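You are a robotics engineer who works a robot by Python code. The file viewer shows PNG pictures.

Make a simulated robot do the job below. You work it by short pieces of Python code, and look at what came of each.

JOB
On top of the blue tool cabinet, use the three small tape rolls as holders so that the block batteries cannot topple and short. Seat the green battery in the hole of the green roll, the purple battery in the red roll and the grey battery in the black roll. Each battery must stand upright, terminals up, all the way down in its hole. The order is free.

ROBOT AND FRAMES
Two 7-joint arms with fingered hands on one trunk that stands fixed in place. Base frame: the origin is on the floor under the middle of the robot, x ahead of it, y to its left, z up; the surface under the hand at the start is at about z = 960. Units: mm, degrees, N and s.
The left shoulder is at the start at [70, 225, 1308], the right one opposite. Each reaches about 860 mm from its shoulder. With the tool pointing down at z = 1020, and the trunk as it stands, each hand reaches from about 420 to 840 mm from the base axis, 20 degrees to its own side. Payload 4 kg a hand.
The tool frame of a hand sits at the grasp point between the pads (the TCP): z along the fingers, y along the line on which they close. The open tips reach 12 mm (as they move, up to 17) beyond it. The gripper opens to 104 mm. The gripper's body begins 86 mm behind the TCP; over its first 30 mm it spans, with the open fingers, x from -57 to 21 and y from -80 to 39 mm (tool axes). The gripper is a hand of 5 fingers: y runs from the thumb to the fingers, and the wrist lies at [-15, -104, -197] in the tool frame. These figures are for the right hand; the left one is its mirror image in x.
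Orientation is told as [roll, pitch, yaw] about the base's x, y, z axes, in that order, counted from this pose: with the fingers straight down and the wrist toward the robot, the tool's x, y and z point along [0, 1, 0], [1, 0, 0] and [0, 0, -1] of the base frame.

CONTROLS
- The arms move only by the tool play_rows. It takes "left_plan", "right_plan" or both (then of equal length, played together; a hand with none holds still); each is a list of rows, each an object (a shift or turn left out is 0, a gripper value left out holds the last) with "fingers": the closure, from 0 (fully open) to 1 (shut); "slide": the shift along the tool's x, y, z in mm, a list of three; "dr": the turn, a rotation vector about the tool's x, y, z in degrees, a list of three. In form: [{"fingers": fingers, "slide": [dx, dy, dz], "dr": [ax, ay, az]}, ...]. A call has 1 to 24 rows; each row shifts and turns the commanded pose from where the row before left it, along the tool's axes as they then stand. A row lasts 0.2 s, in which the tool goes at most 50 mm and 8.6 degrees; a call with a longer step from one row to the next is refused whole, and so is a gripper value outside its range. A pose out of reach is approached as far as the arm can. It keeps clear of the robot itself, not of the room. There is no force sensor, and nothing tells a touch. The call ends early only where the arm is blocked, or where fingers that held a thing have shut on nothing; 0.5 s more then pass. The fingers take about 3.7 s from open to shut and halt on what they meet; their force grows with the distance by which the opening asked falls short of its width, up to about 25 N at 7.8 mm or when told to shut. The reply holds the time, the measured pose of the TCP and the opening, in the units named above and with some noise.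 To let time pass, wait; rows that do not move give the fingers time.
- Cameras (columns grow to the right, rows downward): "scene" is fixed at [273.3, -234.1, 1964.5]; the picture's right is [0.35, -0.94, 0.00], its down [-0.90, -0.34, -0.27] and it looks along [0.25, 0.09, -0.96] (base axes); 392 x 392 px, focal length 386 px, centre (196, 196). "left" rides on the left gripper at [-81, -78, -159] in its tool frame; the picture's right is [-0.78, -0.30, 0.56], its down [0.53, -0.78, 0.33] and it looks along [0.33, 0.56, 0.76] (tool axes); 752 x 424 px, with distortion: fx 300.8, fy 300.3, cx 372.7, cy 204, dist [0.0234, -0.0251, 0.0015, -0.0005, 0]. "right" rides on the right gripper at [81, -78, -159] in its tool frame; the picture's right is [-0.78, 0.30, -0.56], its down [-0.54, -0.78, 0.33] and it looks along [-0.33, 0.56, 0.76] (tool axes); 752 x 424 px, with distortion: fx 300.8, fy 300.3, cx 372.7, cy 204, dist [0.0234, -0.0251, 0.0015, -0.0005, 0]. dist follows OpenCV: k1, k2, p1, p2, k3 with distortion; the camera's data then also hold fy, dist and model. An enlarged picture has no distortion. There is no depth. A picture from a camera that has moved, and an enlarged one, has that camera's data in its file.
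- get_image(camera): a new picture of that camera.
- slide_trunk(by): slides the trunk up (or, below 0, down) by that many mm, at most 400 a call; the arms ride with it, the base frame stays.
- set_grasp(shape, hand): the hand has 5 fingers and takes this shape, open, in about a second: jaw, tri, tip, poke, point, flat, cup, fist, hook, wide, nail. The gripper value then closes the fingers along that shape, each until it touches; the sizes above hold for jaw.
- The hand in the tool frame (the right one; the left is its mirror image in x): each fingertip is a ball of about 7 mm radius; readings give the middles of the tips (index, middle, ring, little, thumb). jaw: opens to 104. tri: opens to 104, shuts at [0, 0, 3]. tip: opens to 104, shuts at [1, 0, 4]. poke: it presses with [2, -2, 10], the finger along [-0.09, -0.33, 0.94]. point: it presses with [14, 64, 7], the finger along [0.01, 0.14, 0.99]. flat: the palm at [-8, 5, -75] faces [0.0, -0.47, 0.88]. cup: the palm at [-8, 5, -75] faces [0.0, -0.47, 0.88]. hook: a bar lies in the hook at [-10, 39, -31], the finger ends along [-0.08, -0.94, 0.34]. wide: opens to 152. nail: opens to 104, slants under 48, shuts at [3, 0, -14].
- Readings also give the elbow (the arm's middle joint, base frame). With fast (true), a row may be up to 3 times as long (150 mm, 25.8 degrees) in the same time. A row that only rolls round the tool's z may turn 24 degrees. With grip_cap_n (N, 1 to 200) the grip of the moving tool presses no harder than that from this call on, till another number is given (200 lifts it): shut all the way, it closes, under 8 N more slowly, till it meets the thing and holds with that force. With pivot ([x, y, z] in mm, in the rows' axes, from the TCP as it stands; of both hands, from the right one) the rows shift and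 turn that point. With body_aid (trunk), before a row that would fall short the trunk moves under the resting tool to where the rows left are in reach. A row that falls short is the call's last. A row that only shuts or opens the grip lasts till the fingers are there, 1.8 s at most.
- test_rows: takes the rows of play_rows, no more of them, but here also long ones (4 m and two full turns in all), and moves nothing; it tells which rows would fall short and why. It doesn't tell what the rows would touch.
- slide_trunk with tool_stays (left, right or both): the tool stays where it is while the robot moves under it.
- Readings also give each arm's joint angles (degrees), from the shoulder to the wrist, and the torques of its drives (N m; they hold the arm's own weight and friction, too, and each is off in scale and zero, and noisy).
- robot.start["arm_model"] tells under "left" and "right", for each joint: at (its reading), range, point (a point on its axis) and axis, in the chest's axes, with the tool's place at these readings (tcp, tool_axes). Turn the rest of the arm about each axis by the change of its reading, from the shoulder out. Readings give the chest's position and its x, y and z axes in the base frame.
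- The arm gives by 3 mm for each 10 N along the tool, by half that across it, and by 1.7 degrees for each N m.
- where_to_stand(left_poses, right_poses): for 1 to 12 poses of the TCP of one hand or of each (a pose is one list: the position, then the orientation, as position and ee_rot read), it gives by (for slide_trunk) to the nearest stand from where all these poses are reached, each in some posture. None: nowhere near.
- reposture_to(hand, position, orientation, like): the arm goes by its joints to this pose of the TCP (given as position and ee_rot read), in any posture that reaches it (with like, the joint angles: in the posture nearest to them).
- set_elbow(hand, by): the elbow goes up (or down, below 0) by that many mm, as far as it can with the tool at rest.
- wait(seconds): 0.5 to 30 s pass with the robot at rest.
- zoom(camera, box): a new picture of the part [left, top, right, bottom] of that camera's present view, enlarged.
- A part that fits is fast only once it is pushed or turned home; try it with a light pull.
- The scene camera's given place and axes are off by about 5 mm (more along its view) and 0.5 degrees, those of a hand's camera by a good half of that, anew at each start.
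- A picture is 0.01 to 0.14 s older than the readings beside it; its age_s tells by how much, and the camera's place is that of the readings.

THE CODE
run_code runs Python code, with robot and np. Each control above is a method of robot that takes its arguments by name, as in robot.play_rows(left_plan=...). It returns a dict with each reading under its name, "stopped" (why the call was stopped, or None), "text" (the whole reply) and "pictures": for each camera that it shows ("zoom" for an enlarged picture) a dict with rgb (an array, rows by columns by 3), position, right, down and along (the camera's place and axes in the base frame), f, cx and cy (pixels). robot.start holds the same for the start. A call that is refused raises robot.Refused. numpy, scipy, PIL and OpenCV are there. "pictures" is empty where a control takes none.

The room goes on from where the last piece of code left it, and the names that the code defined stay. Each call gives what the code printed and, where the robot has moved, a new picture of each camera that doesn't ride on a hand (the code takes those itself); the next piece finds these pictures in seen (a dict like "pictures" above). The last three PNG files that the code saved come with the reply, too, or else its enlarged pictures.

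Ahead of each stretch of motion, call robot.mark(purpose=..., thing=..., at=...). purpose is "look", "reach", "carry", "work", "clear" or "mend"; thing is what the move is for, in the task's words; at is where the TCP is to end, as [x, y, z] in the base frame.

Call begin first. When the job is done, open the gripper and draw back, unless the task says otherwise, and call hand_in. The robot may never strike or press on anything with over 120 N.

Request:
begin()

```text
The code runs in /workdir/runs/start0.
clock: 0.0
left_position: [607.2, 66.3, 1202.2]
left_ee_rot: [-0.1, 0.2, 0.0]
left_opening: 103.6
left_shape: jaw
left_fingertips: [[-5.6, 58.3, 2.7], [11.3, 59.0, 3.4], [28.1, 59.2, -0.4], [42.3, 57.4, -19.6], [-0.3, -59.6, 1.9]]
left_joint angles: [67.4, 12.0, -40.6, 94.3, 29.6, -109.4, 43.6]
left_joint torques: [19.81, 0.15, 4.89, 2.61, -0.33, 0.61, 0.02]
left_elbow: [375.3, 282.8, 1198.6]
right_position: [436.4, -427.9, 1287.1]
right_ee_rot: [0.0, 0.0, 0.0]
right_opening: 103.5
right_shape: jaw
right_fingertips: [[5.7, 58.2, 2.9], [-10.3, 58.4, 4.4], [-28.5, 59.1, -0.4], [-43.0, 57.3, -18.5], [-0.1, -58.4, 1.4]]
right_joint angles: [46.0, 84.4, -8.1, 113.9, 85.3, -93.1, 24.6]
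right_joint torques: [9.82, 13.1, 6.74, -0.03, -0.2, 0.96, -0.03]
right_elbow: [109.7, -551.9, 1298.7]
trunk travel left (down, up): [-803.0, 137.0]
chest position: [-1.3, 1.0, 1306.1]
chest axes: [[1.0, 0.0, -0.0002], [0.0, 1.0, 0.0002], [0.0002, -0.0002, 1.0]]
at 0 s; pictures: scene
```

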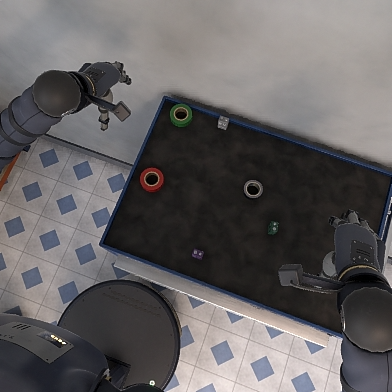

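```python
from PIL import Image
import json
print(robot.start.keys())
p=robot.start['pictures']['scene']
print({k:v for k,v in p.items() if k!='rgb'})
print(robot.start['arm_model'])
def save(p,name): Image.fromarray(np.asarray(p['rgb']).astype(np.uint8)).save(name)
r=robot.zoom(camera='scene',box=[130,85,300,275]); save(r['pictures']['zoom'],'z1.png'); print(r['pictures']['zoom']['rgb'].shape)
for c in ['left','right']:
    r=robot.get_image(camera=c); save(r['pictures'][c],c+'.png'); print({k:v for k,v in r['pictures'][c].items() if k!='rgb'})
```

```text
dict_keys(['stopped', 'text', 'clock', 'left_position', 'left_ee_rot', 'left_opening', 'left_shape', 'left_fingertips', 'left_joint angles', 'left_joint torques', 'left_elbow', 'right_position', 'right_ee_rot', 'right_opening', 'right_shape', 'right_fingertips', 'right_joint angles', 'right_joint torques', 'right_elbow', 'trunk travel left (down, up)', 'chest position', 'chest axes', 'pictures', 'arm_model'])
{'position': array([ 273.3, -234.1, 1964.5]), 'right': array([ 0.3496, -0.9369,  0.    ]), 'down': array([-0.9028, -0.3369, -0.2673]), 'along': array([ 0.2505,  0.0935, -0.9636]), 'f': 385.8, 'cx': 196.0, 'cy': 196.0, 'age_s': 0.074}
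{'left': {'at': [67.44, 11.95, -40.55, 94.33, 29.56, -109.43, 43.6], 'range': [[-66.0, 170.0], [-23.0, 147.0], [-147.0, 147.0], [2.0, 144.0], [-164.0, 164.0], [-115.0, 115.0], [-172.0, 172.0]], 'point': [[69.8, 155.2, 0.1], [69.8, 225.2, 0.0], [159.2, 245.7, -37.1], [376.2, 280.8, -110.8], [429.2, 219.5, -50.2], [502.2, 82.6, 92.5], [535.3, 82.6, 48.5]], 'axis': [[0.0, -1.0, 0.0002], [0.3835, 0.0002, 0.9235], [-0.9035, -0.207, 0.3752], [-0.104, -0.7435, -0.6606], [-0.3463, 0.6497, -0.6767], [-0.5505, -0.7248, -0.4142], [-0.6011, -0.0002, 0.7991]], 'slides': [False, False, False, False, False, False, False], 'tcp': [606.5, 67.6, -104.8], 'tool_axes': [[-0.0008, 1.0, -0.0004], [1.0, 0.0008, -0.0009], [-0.0009, -0.0004, -1.0]]}, 'right': {'at': [45.96, 84.37, -8.1, 113.9, 85.29, -93.08, 24.59], 'range': [[-66.0, 170.0], [-23.0, 147.0], [-147.0, 147.0], [2.0, 144.0], [-164.0, 164.0], [-115.0, 115.0], [-172.0, 172.0]], 'point': [[69.8, -154.8, 0.1], [69.8, -224.8, 0.1], [76.8, -323.3, -6.6], [108.8, -552.9, -10.1], [185.2, -529.7, 52.1], [331.2, -442.1, 176.4], [364.3, -442.1, 132.4]], 'axis': [[0.0, -1.0, 0.0002], [-0.695, -0.0001, -0.719], [0.0706, -0.9952, -0.0681], [-0.6105, -0.0971, 0.786], [0.6926, 0.4159, 0.5893], [0.3326, -0.9092, 0.2506], [0.6019, 0.0, -0.7986]], 'slides': [False, False, False, False, False, False, False], 'tcp': [435.7, -427.1, -20.9], 'tool_axes': [[-0.0003, 1.0, -0.0002], [1.0, 0.0003, 0.0001], [0.0001, -0.0002, -1.0]]}}
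(392, 392, 3)
{'position': array([ 527.4,  -15. , 1362.3]), 'right': array([-0.2957, -0.7767, -0.5562]), 'down': array([-0.7776,  0.5339, -0.3322]), 'along': array([ 0.555 ,  0.3342, -0.7617]), 'f': 300.8, 'cx': 372.7, 'cy': 204.0, 'fy': 300.3, 'dist': array([ 0.0234, -0.0251,  0.0015, -0.0005,  0.    ]), 'model': 'radial', 'age_s': 0.032}
{'position': array([ 358.3, -345.7, 1446.6]), 'right': array([ 0.2977, -0.776 ,  0.5562]), 'down': array([-0.7763, -0.5357, -0.332 ]), 'along': array([ 0.5556, -0.3329, -0.7618]), 'f': 300.8, 'cx': 372.7, 'cy': 204.0, 'fy': 300.3, 'dist': array([ 0.0234, -0.0251,  0.0015, -0.0005,  0.    ]), 'model': 'radial', 'age_s': 0.036}
at 0 s; pictures: z1.png, left.png, right.png
```

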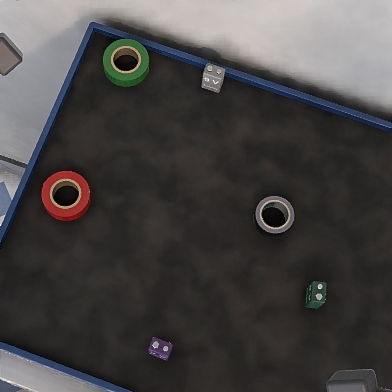

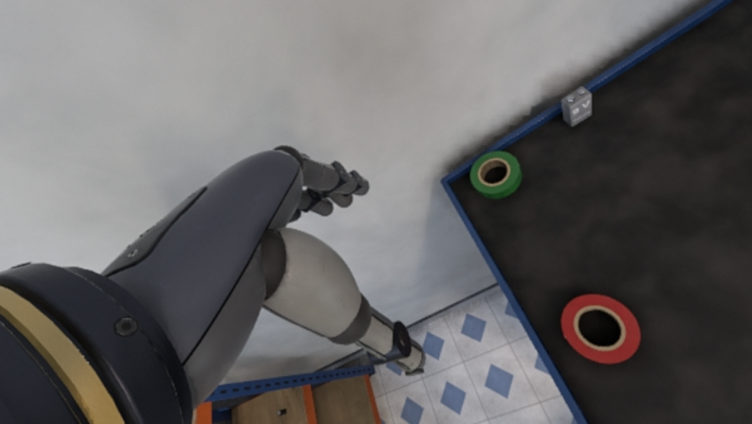

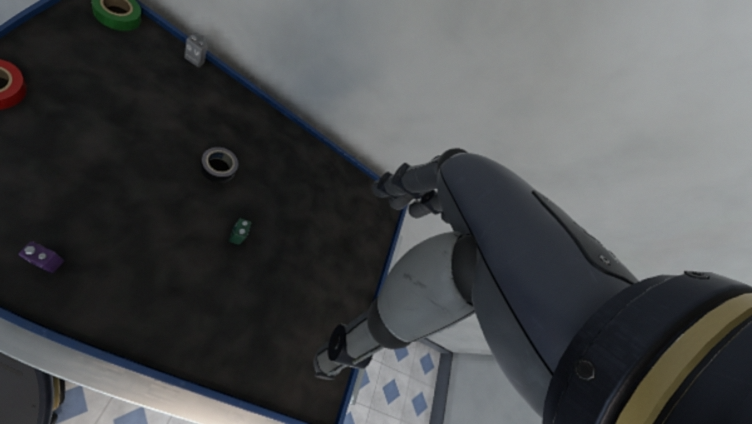

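```python
Z={}
def zoom(cam,cx,cy,h,key=None,w=None):
    w=w or h
    r=robot.zoom(camera=cam,box=[cx-w,cy-h,cx+w,cy+h]); p=r['pictures']['zoom']
    if key: Z[key]=p
    return p
def montage(ps,name,cols=3,scale=1):
    ims=[np.asarray(p['rgb']).astype(np.uint8) for p in ps]
    h=max(i.shape[0] for i in ims); w=max(i.shape[1] for i in ims)
    rows=(len(ims)+cols-1)//cols
    M=np.zeros((rows*h,cols*w,3),np.uint8)
    for k,i in enumerate(ims):
        M[(k//cols)*h:(k//cols)*h+i.shape[0],(k%cols)*w:(k%cols)*w+i.shape[1]]=i
    im=Image.fromarray(M)
    if scale!=1: im=im.resize((int(im.width*scale),int(im.height*scale)),Image.LANCZOS)
    im.save(name)
items={'groll':(181,115),'rroll':(151,180),'kroll':(253,189),'grey':(223,123),'purple':(198,254),'green':(273,228)}
for k,(x,y) in items.items():
    zoom('scene',x,y,20,'s_'+k)
montage([Z['s_'+k] for k in items],'m.png')
for k in items: print(k,{a:b for a,b in Z['s_'+k].items() if a!='rgb'})
```

```text
groll {'position': array([ 273.3, -234.1, 1964.5]), 'right': array([ 0.3496, -0.9369,  0.    ]), 'down': array([-0.9028, -0.3369, -0.2673]), 'along': array([ 0.2505,  0.0935, -0.9636]), 'f': 3781.1, 'cx': 343.0, 'cy': 989.8, 'age_s': 0.074}
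rroll {'position': array([ 273.3, -234.1, 1964.5]), 'right': array([ 0.3496, -0.9369,  0.    ]), 'down': array([-0.9028, -0.3369, -0.2673]), 'along': array([ 0.2505,  0.0935, -0.9636]), 'f': 3781.1, 'cx': 637.0, 'cy': 352.8, 'age_s': 0.074}
kroll {'position': array([ 273.3, -234.1, 1964.5]), 'right': array([ 0.3496, -0.9369,  0.    ]), 'down': array([-0.9028, -0.3369, -0.2673]), 'along': array([ 0.2505,  0.0935, -0.9636]), 'f': 3781.1, 'cx': -362.6, 'cy': 264.6, 'age_s': 0.074}
grey {'position': array([ 273.3, -234.1, 1964.5]), 'right': array([ 0.3496, -0.9369,  0.    ]), 'down': array([-0.9028, -0.3369, -0.2673]), 'along': array([ 0.2505,  0.0935, -0.9636]), 'f': 3781.1, 'cx': -68.6, 'cy': 911.4, 'age_s': 0.074}
purple {'position': array([ 273.3, -234.1, 1964.5]), 'right': array([ 0.3496, -0.9369,  0.    ]), 'down': array([-0.9028, -0.3369, -0.2673]), 'along': array([ 0.2505,  0.0935, -0.9636]), 'f': 3781.1, 'cx': 176.4, 'cy': -372.4, 'age_s': 0.074}
green {'position': array([ 273.3, -234.1, 1964.5]), 'right': array([ 0.3496, -0.9369,  0.    ]), 'down': array([-0.9028, -0.3369, -0.2673]), 'along': array([ 0.2505,  0.0935, -0.9636]), 'f': 3781.1, 'cx': -558.6, 'cy': -117.6, 'age_s': 0.074}
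at 0 s; pictures: m.png
```

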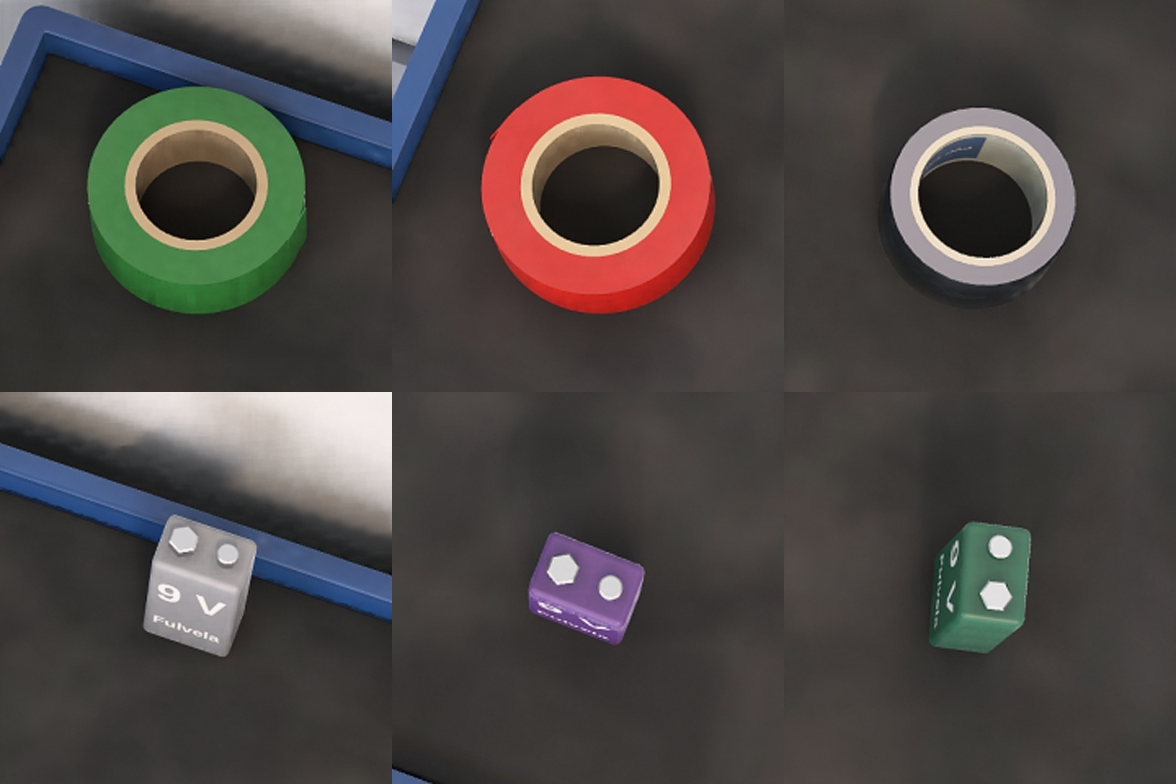

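```python
L={'groll':(496,175),'rroll':(600,328),'grey':(577,106)}
R={'groll':(116,18),'kroll':(220,162),'grey':(195,50),'purple':(41,256),'green':(240,231)}
for k,(x,y) in L.items(): zoom('left',x,y,45,'l_'+k)
for k,(x,y) in R.items(): zoom('right',x,max(y,35),35,'r_'+k)
montage([Z['l_'+k] for k in L],'ml.png')
montage([Z['r_'+k] for k in R],'mr.png')
for k in Z:
    if k[0]!='s': print(k,Z[k]['rgb'].shape,{a:b for a,b in Z[k].items() if a!='rgb'})
```

```text
l_groll (421, 752, 3) {'position': array([ 527.4,  -15. , 1362.3]), 'right': array([-0.2957, -0.7767, -0.5562]), 'down': array([-0.7776,  0.5339, -0.3322]), 'along': array([ 0.555 ,  0.3342, -0.7617]), 'f': 1405.1, 'cx': -198.5, 'cy': 345.9, 'age_s': 0.032}
l_rroll (421, 752, 3) {'position': array([ 527.4,  -15. , 1362.3]), 'right': array([-0.2957, -0.7767, -0.5562]), 'down': array([-0.7776,  0.5339, -0.3322]), 'along': array([ 0.555 ,  0.3342, -0.7617]), 'f': 1385.9, 'cx': -673.0, 'cy': -361.4, 'age_s': 0.032}
l_grey (421, 752, 3) {'position': array([ 527.4,  -15. , 1362.3]), 'right': array([-0.2957, -0.7767, -0.5562]), 'down': array([-0.7776,  0.5339, -0.3322]), 'along': array([ 0.555 ,  0.3342, -0.7617]), 'f': 1391.7, 'cx': -569.6, 'cy': 666.0, 'age_s': 0.032}
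r_groll (421, 752, 3) {'position': array([ 358.3, -345.7, 1446.6]), 'right': array([ 0.2977, -0.776 ,  0.5562]), 'down': array([-0.7763, -0.5357, -0.332 ]), 'along': array([ 0.5556, -0.3329, -0.7618]), 'f': 1682.9, 'cx': 1826.4, 'cy': 1170.9, 'age_s': 0.036}
r_kroll (421, 752, 3) {'position': array([ 358.3, -345.7, 1446.6]), 'right': array([ 0.2977, -0.776 ,  0.5562]), 'down': array([-0.7763, -0.5357, -0.332 ]), 'along': array([ 0.5556, -0.3329, -0.7618]), 'f': 1812.4, 'cx': 1291.6, 'cy': 463.4, 'age_s': 0.036}
r_grey (421, 752, 3) {'position': array([ 358.3, -345.7, 1446.6]), 'right': array([ 0.2977, -0.776 ,  0.5562]), 'down': array([-0.7763, -0.5357, -0.332 ]), 'along': array([ 0.5556, -0.3329, -0.7618]), 'f': 1783.7, 'cx': 1427.4, 'cy': 1125.5, 'age_s': 0.036}
r_purple (421, 752, 3) {'position': array([ 358.3, -345.7, 1446.6]), 'right': array([ 0.2977, -0.776 ,  0.5562]), 'down': array([-0.7763, -0.5357, -0.332 ]), 'along': array([ 0.5556, -0.3329, -0.7618]), 'f': 1749.8, 'cx': 2335.5, 'cy': -96.7, 'age_s': 0.036}
r_green (421, 752, 3) {'position': array([ 358.3, -345.7, 1446.6]), 'right': array([ 0.2977, -0.776 ,  0.5562]), 'down': array([-0.7763, -0.5357, -0.332 ]), 'along': array([ 0.5556, -0.3329, -0.7618]), 'f': 1809.2, 'cx': 1170.2, 'cy': 48.7, 'age_s': 0.036}
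at 0 s; pictures: none, as the robot has not moved
```

View /workdir/runs/start0/ml.png

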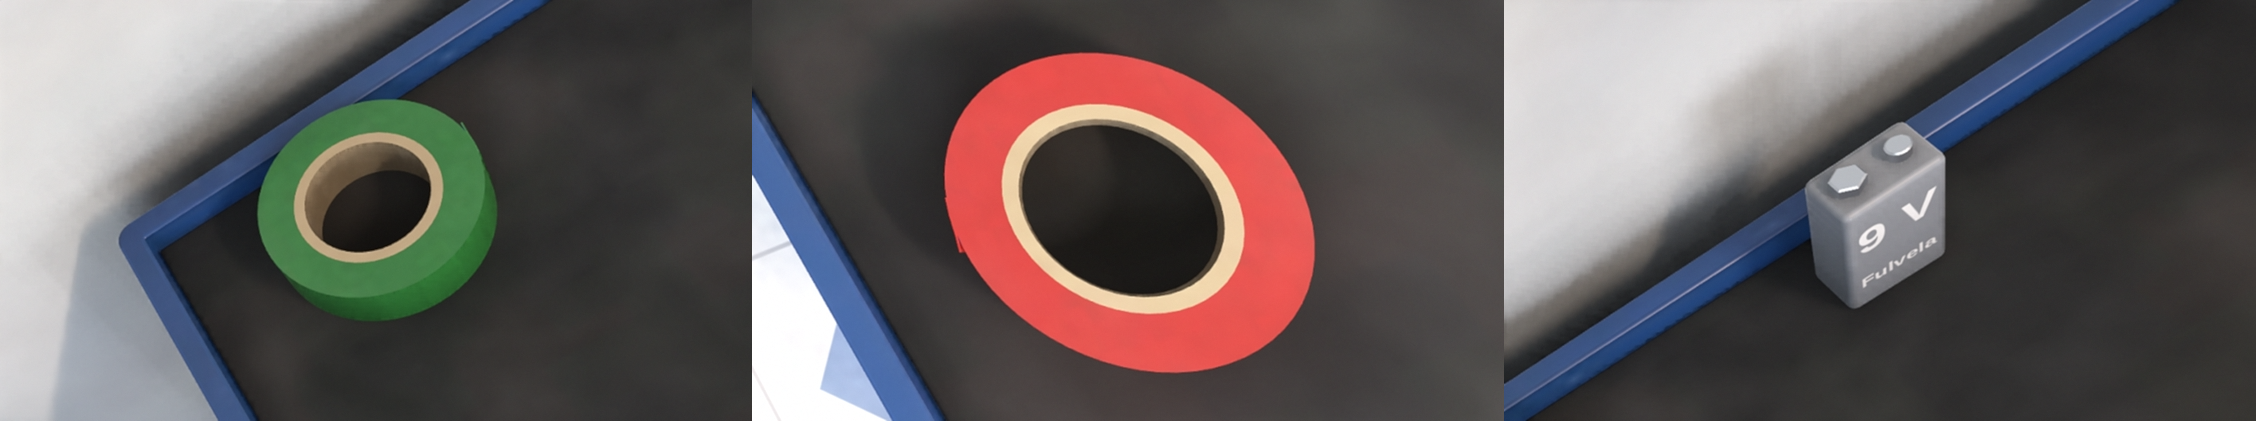

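View /workdir/runs/start0/mr.png

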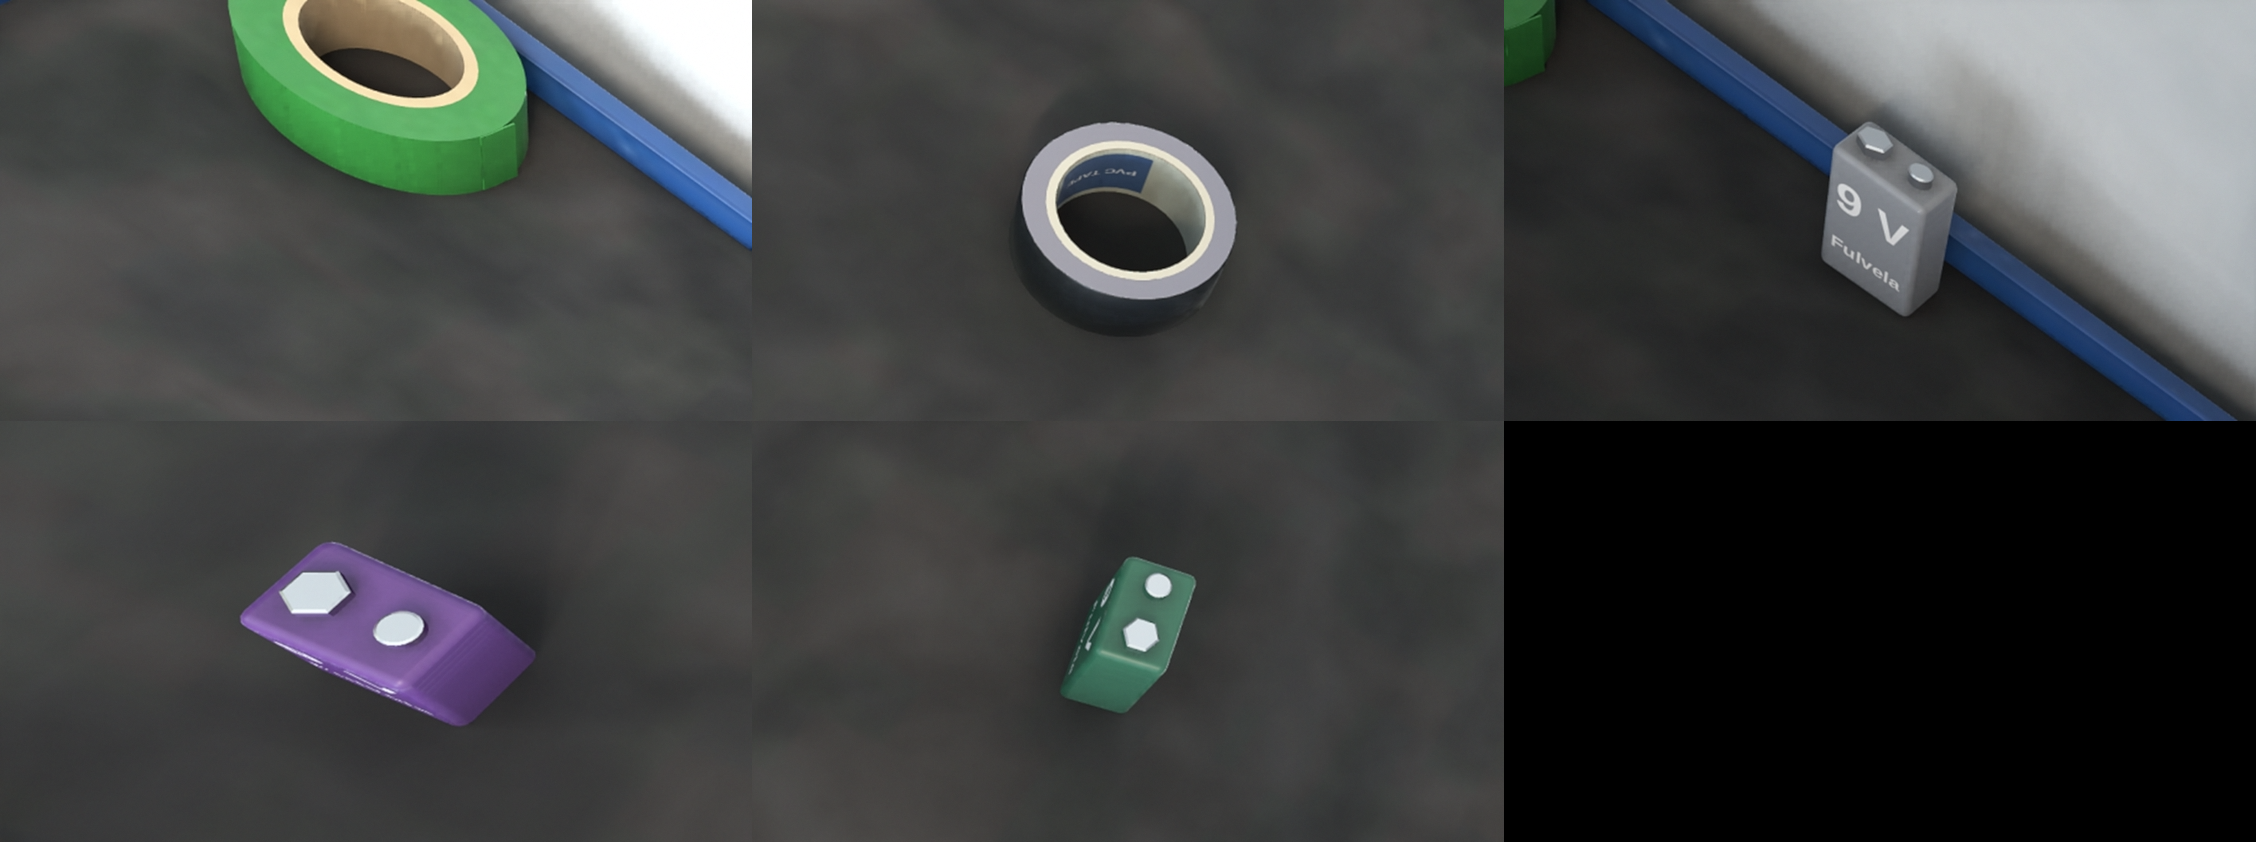

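```python
import cv2
from scipy.optimize import least_squares
from scipy.spatial.transform import Rotation as Rot
def ray(p,u,v):
    d=p['along']+p['right']*(u-p['cx'])/p['f']+p['down']*(v-p['cy'])/p['f']
    return np.array(p['position'],float),d/np.linalg.norm(d)
def proj(p,X):
    d=np.asarray(X,float)-p['position']; z=d@p['along']
    return np.stack([p['cx']+p['f']*(d@p['right'])/z,p['cy']+p['f']*(d@p['down'])/z],-1)
def onz(p,u,v,z):
    o,d=ray(p,u,v); return o+d*(z-o[2])/d[2]
def tri(obs):
    A=np.zeros((3,3));b=np.zeros(3);rs=[]
    for k,u,v in obs:
        o,d=ray(Z[k],u,v); M=np.eye(3)-np.outer(d,d); A+=M;b+=M@o; rs.append((o,M))
    X=np.linalg.solve(A,b)
    return X,[round(float(np.linalg.norm(M@(X-o))),1) for o,M in rs]
F={
'grey_hex':[('s_grey',183,540-392),('l_grey',1847-1504,179),('r_grey',1874-1504,139)],
'grey_rnd':[('s_grey',228,553-392),('l_grey',1897-1504,145),('r_grey',1920-1504,173)],
'pur_hex':[('s_purple',563-392,569-392),('r_purple',315,592-421)],
'pur_rnd':[('s_purple',611-392,587-392),('r_purple',399,628-421)],
'grn_hex':[('s_green',996-784,596-392),('r_green',1141-752,634-421)],
'grn_rnd':[('s_green',1001-784,546-392),('r_green',1158-752,585-421)],
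'groll':[('s_groll',196,185),('l_groll',368,197),('r_groll',381,38)],
'rroll':[('s_rroll',596-392,185),('l_rroll',1123-752,208)],
'kroll':[('s_kroll',983-784,196),('r_kroll',1130-752,210)],
}
for k,o in F.items(): 
    X,e=tri(o); print(k,X.round(1),e)
print(tri(F['grey_hex'][1:]),tri(F['grey_rnd'][1:]),tri(F['groll'][1:]))
```

```text
grey_hex [ 749.2 -137.5 1010.2] [7.6, 3.8, 4.3]
grey_rnd [ 749.7 -150.3 1010. ] [7.6, 3.7, 4.3]
pur_hex [ 389.7 -188.9  973.5] [1.1, 1.1]
pur_rnd [ 389.7 -202.3  972.3] [1.2, 1.2]
grn_hex [ 526.4 -365.6  953.7] [3.0, 3.0]
grn_rnd [ 538.7 -362.2  958.5] [3.0, 3.0]
groll [736.2 -24.  981.7] [8.4, 5.3, 3.3]
rroll [ 527.9  -20.5 1008.9] [4.2, 4.2]
kroll [ 612.3 -277.7  950.7] [2.5, 2.5]
(array([ 748.61175458, -141.51357927, 1008.77259846]), [0.3, 0.3]) (array([ 749.01177155, -154.27202548, 1008.47428795]), [0.4, 0.4]) (array([733.73484714, -29.08178211, 983.21940379]), [0.3, 0.3])
at 0 s; pictures: none, as the robot has not moved
```

```python
zoom('scene',90,155,50,'s_wall'); zoom('left',450,320,60,'l_wall'); zoom('right',440,350,60,'r_wall')
save(Z['s_wall'],'a.png'); save(Z['l_wall'],'b.png'); save(Z['r_wall'],'c.png')
```

```text
at 0 s; pictures: a.png, b.png, c.png
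```

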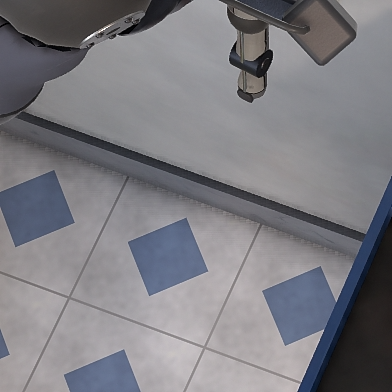

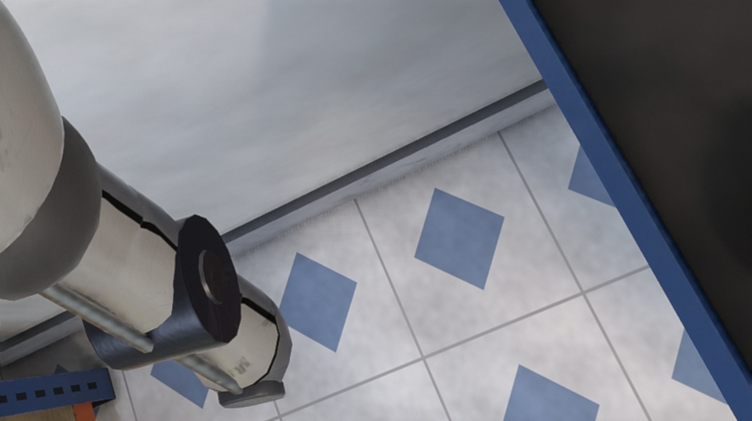

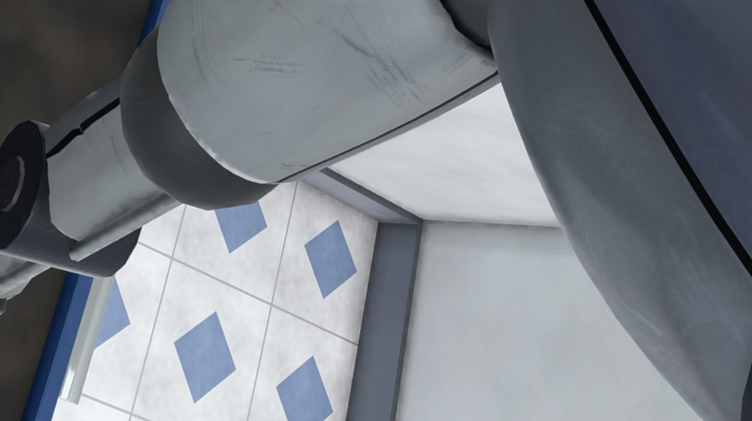

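```python
print(onz(Z['s_wall'],128,176,0),onz(Z['s_wall'],260,225,0))
print(onz(Z['l_wall'],355,199,0),onz(Z['l_wall'],499,132,0))
print(onz(Z['r_wall'],378,223,0),onz(Z['r_wall'],298,181,0))
# rim
for k,pts in [('l_groll',[(160,250),(146,238),(122,232),(545,0),(490,0)]),('r_grey',[(330,175),(445,215),(445,250)])]:
    for u,v in pts: print(k,u,v,onz(Z[k],u,v,960).round(0),onz(Z[k],u,v,972).round(0))
cam_of={'s':0,'l':1,'r':2}
def corr(p,x):
    q=dict(p); R=Rot.from_rotvec(np.radians(x[3:6])).as_matrix()
    q['position']=p['position']+x[:3]
    for a in('right','down','along'): q[a]=R@p[a]
    return q
names=list(F)
X0=np.concatenate([np.zeros(18)]+[tri(F[k])[0] for k in names])
def res(x):
    r=[]
    for i,s in enumerate([(5,.5),(2.5,.25),(2.5,.25)]):
        r+=list(x[6*i:6*i+3]/s[0])+list(x[6*i+3:6*i+6]/s[1])
    P={k:x[18+3*i:21+3*i] for i,k in enumerate(names)}
    for k in names:
        for z,u,v in F[k]:
            i=cam_of[z[0]]; r+=list((proj(corr(Z[z],x[6*i:6*i+6]),P[k])-[u,v])/1.5)
    for k in names[1:6]: r.append((P[k][2]-P[names[0]][2])/0.3)
    for k in names[6:]: r.append((P[k][2]-P[names[0]][2]+29)/3)
    return np.array(r)
s=least_squares(res,X0); print(s.cost); print(s.x[:18].reshape(3,6).round(2))
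P0={k:s.x[18+3*i:21+3*i] for i,k in enumerate(names)}
for k in P0: print(k,P0[k].round(1))
C0=s.x[:18].reshape(3,6)
```

```text
[793.28318334 679.49187685   0.        ] [791.13263733 477.43979714   0.        ]
[788.87918838 453.4273982    0.        ] [786.98256504 252.67532585   0.        ]
[  788.55425912 -1740.33361822     0.        ] [ 7.88064638e+02 -1.55316960e+03 -2.27373675e-13]
l_groll 160 250 [771.  30. 960.] [763.  29. 972.]
l_groll 146 238 [777.  32. 960.] [770.  31. 972.]
l_groll 122 232 [784.  38. 960.] [777.  37. 972.]
l_groll 545 0 [ 771. -101.  960.] [764. -98. 972.]
l_groll 490 0 [781. -90. 960.] [774. -88. 972.]
r_grey 330 175 [ 771. -120.  960.] [ 761. -126.  972.]
r_grey 445 215 [ 785. -146.  960.] [ 774. -151.  972.]
r_grey 445 250 [ 774. -154.  960.] [ 763. -158.  972.]
4.164859719657963
[[ 0.58 -2.95 -3.01 -0.43  0.06 -0.06]
 [ 0.49  1.56 -0.05  0.12 -0.04  0.01]
 [-0.63 -0.83  0.8  -0.07 -0.02 -0.02]]
grey_hex [ 752.2 -140.7 1004.5]
grey_rnd [ 752.6 -153.6 1004.5]
pur_hex [ 386.3 -200.7 1004.5]
pur_rnd [ 386.2 -213.6 1004.5]
grn_hex [ 510.7 -367.1 1004.5]
grn_rnd [ 523.4 -364.3 1004.5]
groll [737.5 -26.9 978.2]
rroll [531.9 -21.9 976.1]
kroll [ 599.3 -285.   979.6]
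at 0 s; pictures: none, as the robot has not moved
```

```python
R0=np.array([[0,1,0],[1,0,0],[0,0,-1]],float).T
def Rof(rpy): return Rot.from_euler('xyz',rpy,degrees=True).as_matrix()@R0
def rpyof(R): return Rot.from_matrix(R@R0.T).as_euler('xyz',degrees=True)
cmd={h:[np.array(robot.start[h+'_position'],float),Rof([0,0,0])] for h in('left','right')}
def rows_from(h,poses,start=None):
    p,R=start or cmd[h]; rows=[]
    for q in poses:
        p2,R2=np.array(q[0],float),q[1]
        row={'slide':(R.T@(p2-p)).tolist(),'dr':np.degrees(Rot.from_matrix(R.T@R2).as_rotvec()).tolist()}
        if len(q)>2 and q[2] is not None: row['fingers']=float(q[2])
        rows.append(row); p,R=p2,R2
    return rows
def test(h,wps):
    r=robot.test_rows(**{h+'_plan':rows_from(h,[(w[:3],Rof(w[3:6])) for w in wps])}); print(r['text'])
test('left',[[386,-207,1060,0,0,0],[386,-207,998,0,0,0],[386,-207,1040,0,0,0],[532,-22,1040,0,0,0],[532,-22,998,0,0,0],[532,-22,1060,0,0,0],[520,200,1150,0,0,0]])
test('right',[[517,-366,1060,0,0,102],[517,-366,998,0,0,102],[517,-366,1070,0,0,102],[737,-27,1060,0,0,0],[737,-27,998,0,0,0],[737,-27,1050,0,0,0],[752,-147,1050,0,-10,0],[752,-147,998,0,-10,0],[752,-147,1040,0,-10,0],[600,-285,1040,0,-10,0],[600,-285,998,0,-10,0]])
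test('right',[[386,-207,1060,0,0,0],[386,-207,998,0,0,0]])
```

```text
every row is in reach
left fingertips at the last pose, as now bent (base frame): [[577.0, 195.0, 1148.0], [578.0, 212.0, 1147.0], [579.0, 229.0, 1151.0], [576.0, 244.0, 1170.0], [460.0, 201.0, 1149.0]]
every row is in reach
right fingertips at the last pose, as now bent (base frame): [[657.0, -278.0, 1005.0], [658.0, -295.0, 1004.0], [658.0, -312.0, 1008.0], [652.0, -327.0, 1026.0], [542.0, -284.0, 986.0]]
right hand would fall short: row 1, 2 (row 1: joint 4 at its end (1 is at the shoulder); short by 102.0 mm and 0.0 degrees; another posture of the arm reaches the last pose; with body_aid the robot looks for a place from which the rows are in reach)
right fingertips at the last pose, as now bent (base frame): [[443.0, -200.0, 995.0], [444.0, -217.0, 994.0], [444.0, -234.0, 998.0], [442.0, -249.0, 1017.0], [326.0, -206.0, 996.0]]
at 0 s; pictures: scene
```

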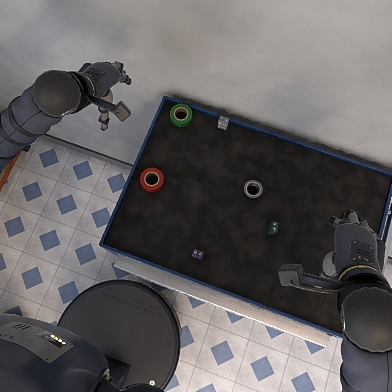

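```python
from scipy.spatial.transform import Slerp
def bez(ctrl,n=400):
    c=[np.array(x,float) for x in ctrl]; t=np.linspace(0,1,n)[:,None]
    c=[np.tile(x,(n,1)) for x in c]
    while len(c)>1: c=[(1-t)*a+t*b for a,b in zip(c[:-1],c[1:])]
    return c[0]
def plan(h,ctrl,rpy,n,f0=None,f1=None,rot_span=(0,1),f_span=(0,1),start=None,ease=0.8):
    p,R=start or cmd[h]
    C=bez([p]+list(ctrl)); s=np.r_[0,np.cumsum(np.linalg.norm(np.diff(C,axis=0),axis=1))]; s=s/max(s[-1],1e-9)
    R2=R if rpy is None else Rof(rpy)
    sl=Slerp([0,1],Rot.from_matrix([R,R2])); out=[]
    for i in range(1,n+1):
        t=i/n; u=(1-ease)*t+ease*(0.5-0.5*np.cos(np.pi*t))
        q=np.array([np.interp(u,s,C[:,k]) for k in range(3)]) if i<n else C[-1]
        ur=float(np.clip((u-rot_span[0])/(rot_span[1]-rot_span[0]),0,1))
        f=None
        if f1 is not None: f=f0+(f1-f0)*float(np.clip((t-f_span[0])/(f_span[1]-f_span[0]),0,1))
        out.append((q,sl(ur).as_matrix(),f))
    return out
last={}
def show(r,h):
    print('stopped:',r['stopped'],'clock',r['clock'])
    for k in('position','ee_rot','opening','fingertips','joint angles','joint torques','elbow'): print(' ',k,r[h+'_'+k])
    print('  chest',r['chest position'],' cmd',cmd[h][0].round(1),rpyof(cmd[h][1]).round(1))
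def play(h,poses,**kw):
    rows=rows_from(h,poses)
    ms=max(np.linalg.norm(r['slide']) for r in rows); mr=max(np.linalg.norm(r['dr']) for r in rows)
    print('rows',len(rows),'max step',round(ms,1),round(mr,1))
    r=robot.play_rows(**{h+'_plan':rows},**kw)
    cmd[h]=[np.array(poses[-1][0],float),poses[-1][1]]
    last[h]=r; show(r,h); return r
robot.mark(purpose='reach',thing='purple battery',at=[386,-207,998])
r=robot.set_grasp(shape='tri',hand='left'); show(r,'left')
r=play('left',plan('left',[[386,-207,1150],[386,-207,1045]],[0,0,0],14,0,0.5))
print(r['pictures'].keys())
r=robot.get_image(camera='left'); save(r['pictures']['left'],'left.png'); print(r['text'])
```

```text
stopped: None clock 0.9
  position [607.1, 66.2, 1202.2]
  ee_rot [-0.1, 0.2, 0.1]
  opening 102.1
  fingertips [[-7.5, 58.2, 2.9], [9.4, 59.0, 4.3], [24.3, -7.7, -49.1], [36.6, -9.7, -55.9], [-0.3, -59.6, 1.9]]
  joint angles [67.4, 11.9, -40.6, 94.3, 29.6, -109.4, 43.6]
  joint torques [19.61, -0.9, 4.53, 2.82, -0.32, 0.57, -0.07]
  elbow [375.3, 282.8, 1198.6]
  chest [-1.3, 1.0, 1306.1]  cmd [ 607.2   66.3 1202.2] [0. 0. 0.]
rows 14 max step 42.0 0.0
stopped: None clock 4.2
  position [384.7, -207.0, 1046.9]
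  ee_rot [-0.1, 0.2, 0.0]
  opening 50.3
  fingertips [[-7.3, 33.3, 4.0], [8.8, 31.6, 3.8], [24.6, -6.9, -55.3], [35.9, -8.1, -61.8], [0.3, -30.5, 2.6]]
  joint angles [81.6, -17.9, -95.7, 92.6, 47.2, -100.2, 108.8]
  joint torques [14.09, -1.04, 6.01, 0.23, -0.61, -0.21, 0.03]
  elbow [373.2, 101.7, 1263.3]
  chest [-1.5, 0.8, 1305.8]  cmd [ 386. -207. 1045.] [0. 0. 0.]
dict_keys([])
taken
at 4 s; pictures: scene, left.png
```

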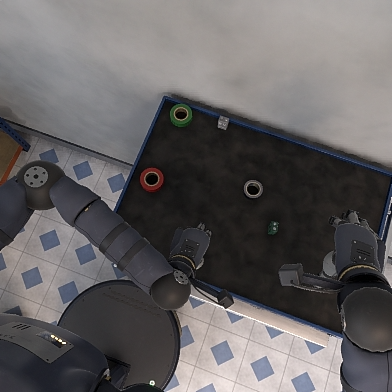

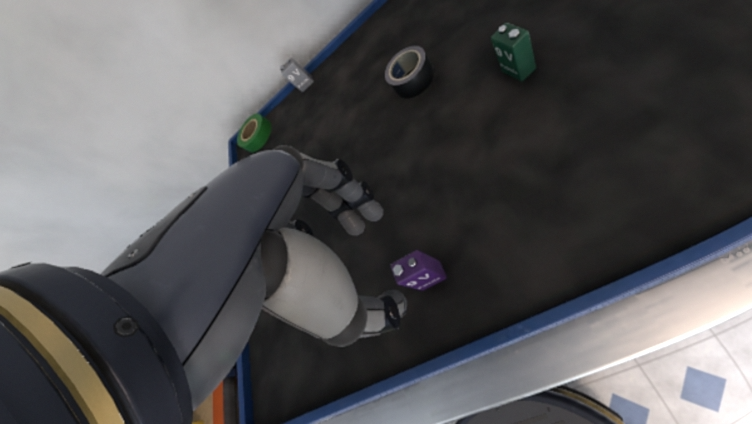

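```python
for k,(x,y,h) in {'purple':(417,270,36),'green':(513,50,40),'kroll':(409,70,36),'grey':(297,75,36),'groll':(254,132,36)}.items(): zoom('left',x,y,h,'l1_'+k)
montage([Z['l1_'+k] for k in ['purple','green','kroll','grey']],'a.png',cols=2)
save(Z['l1_groll'],'b.png')
r=robot.get_image(camera='right'); save(r['pictures']['right'],'right.png')
print(r.keys())
for k in ['purple','green']: print({a:b for a,b in Z['l1_'+k].items() if a!='rgb'})
print({a:b for a,b in r['pictures']['right'].items() if a!='rgb'})
```

```text
dict_keys(['stopped', 'text', 'taken', 'pictures'])
{'position': array([ 307.3, -288.6, 1206.4]), 'right': array([-0.297 , -0.7752, -0.5575]), 'down': array([-0.777 ,  0.5355, -0.3308]), 'along': array([ 0.555 ,  0.335 , -0.7614]), 'f': 1761.9, 'cx': 116.9, 'cy': -175.7, 'age_s': 0.053}
{'position': array([ 307.3, -288.6, 1206.4]), 'right': array([-0.297 , -0.7752, -0.5575]), 'down': array([-0.777 ,  0.5355, -0.3308]), 'along': array([ 0.555 ,  0.335 , -0.7614]), 'f': 1570.8, 'cx': -356.1, 'cy': 1015.9, 'age_s': 0.053}
{'position': array([ 358.4, -346.2, 1446.5]), 'right': array([ 0.2976, -0.7761,  0.556 ]), 'down': array([-0.7763, -0.5356, -0.3322]), 'along': array([ 0.5556, -0.3327, -0.7619]), 'f': 300.8, 'cx': 372.7, 'cy': 204.0, 'fy': 300.3, 'dist': array([ 0.0234, -0.0251,  0.0015, -0.0005,  0.    ]), 'model': 'radial', 'age_s': 0.023}
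at 4 s; pictures: a.png, b.png, right.png
```

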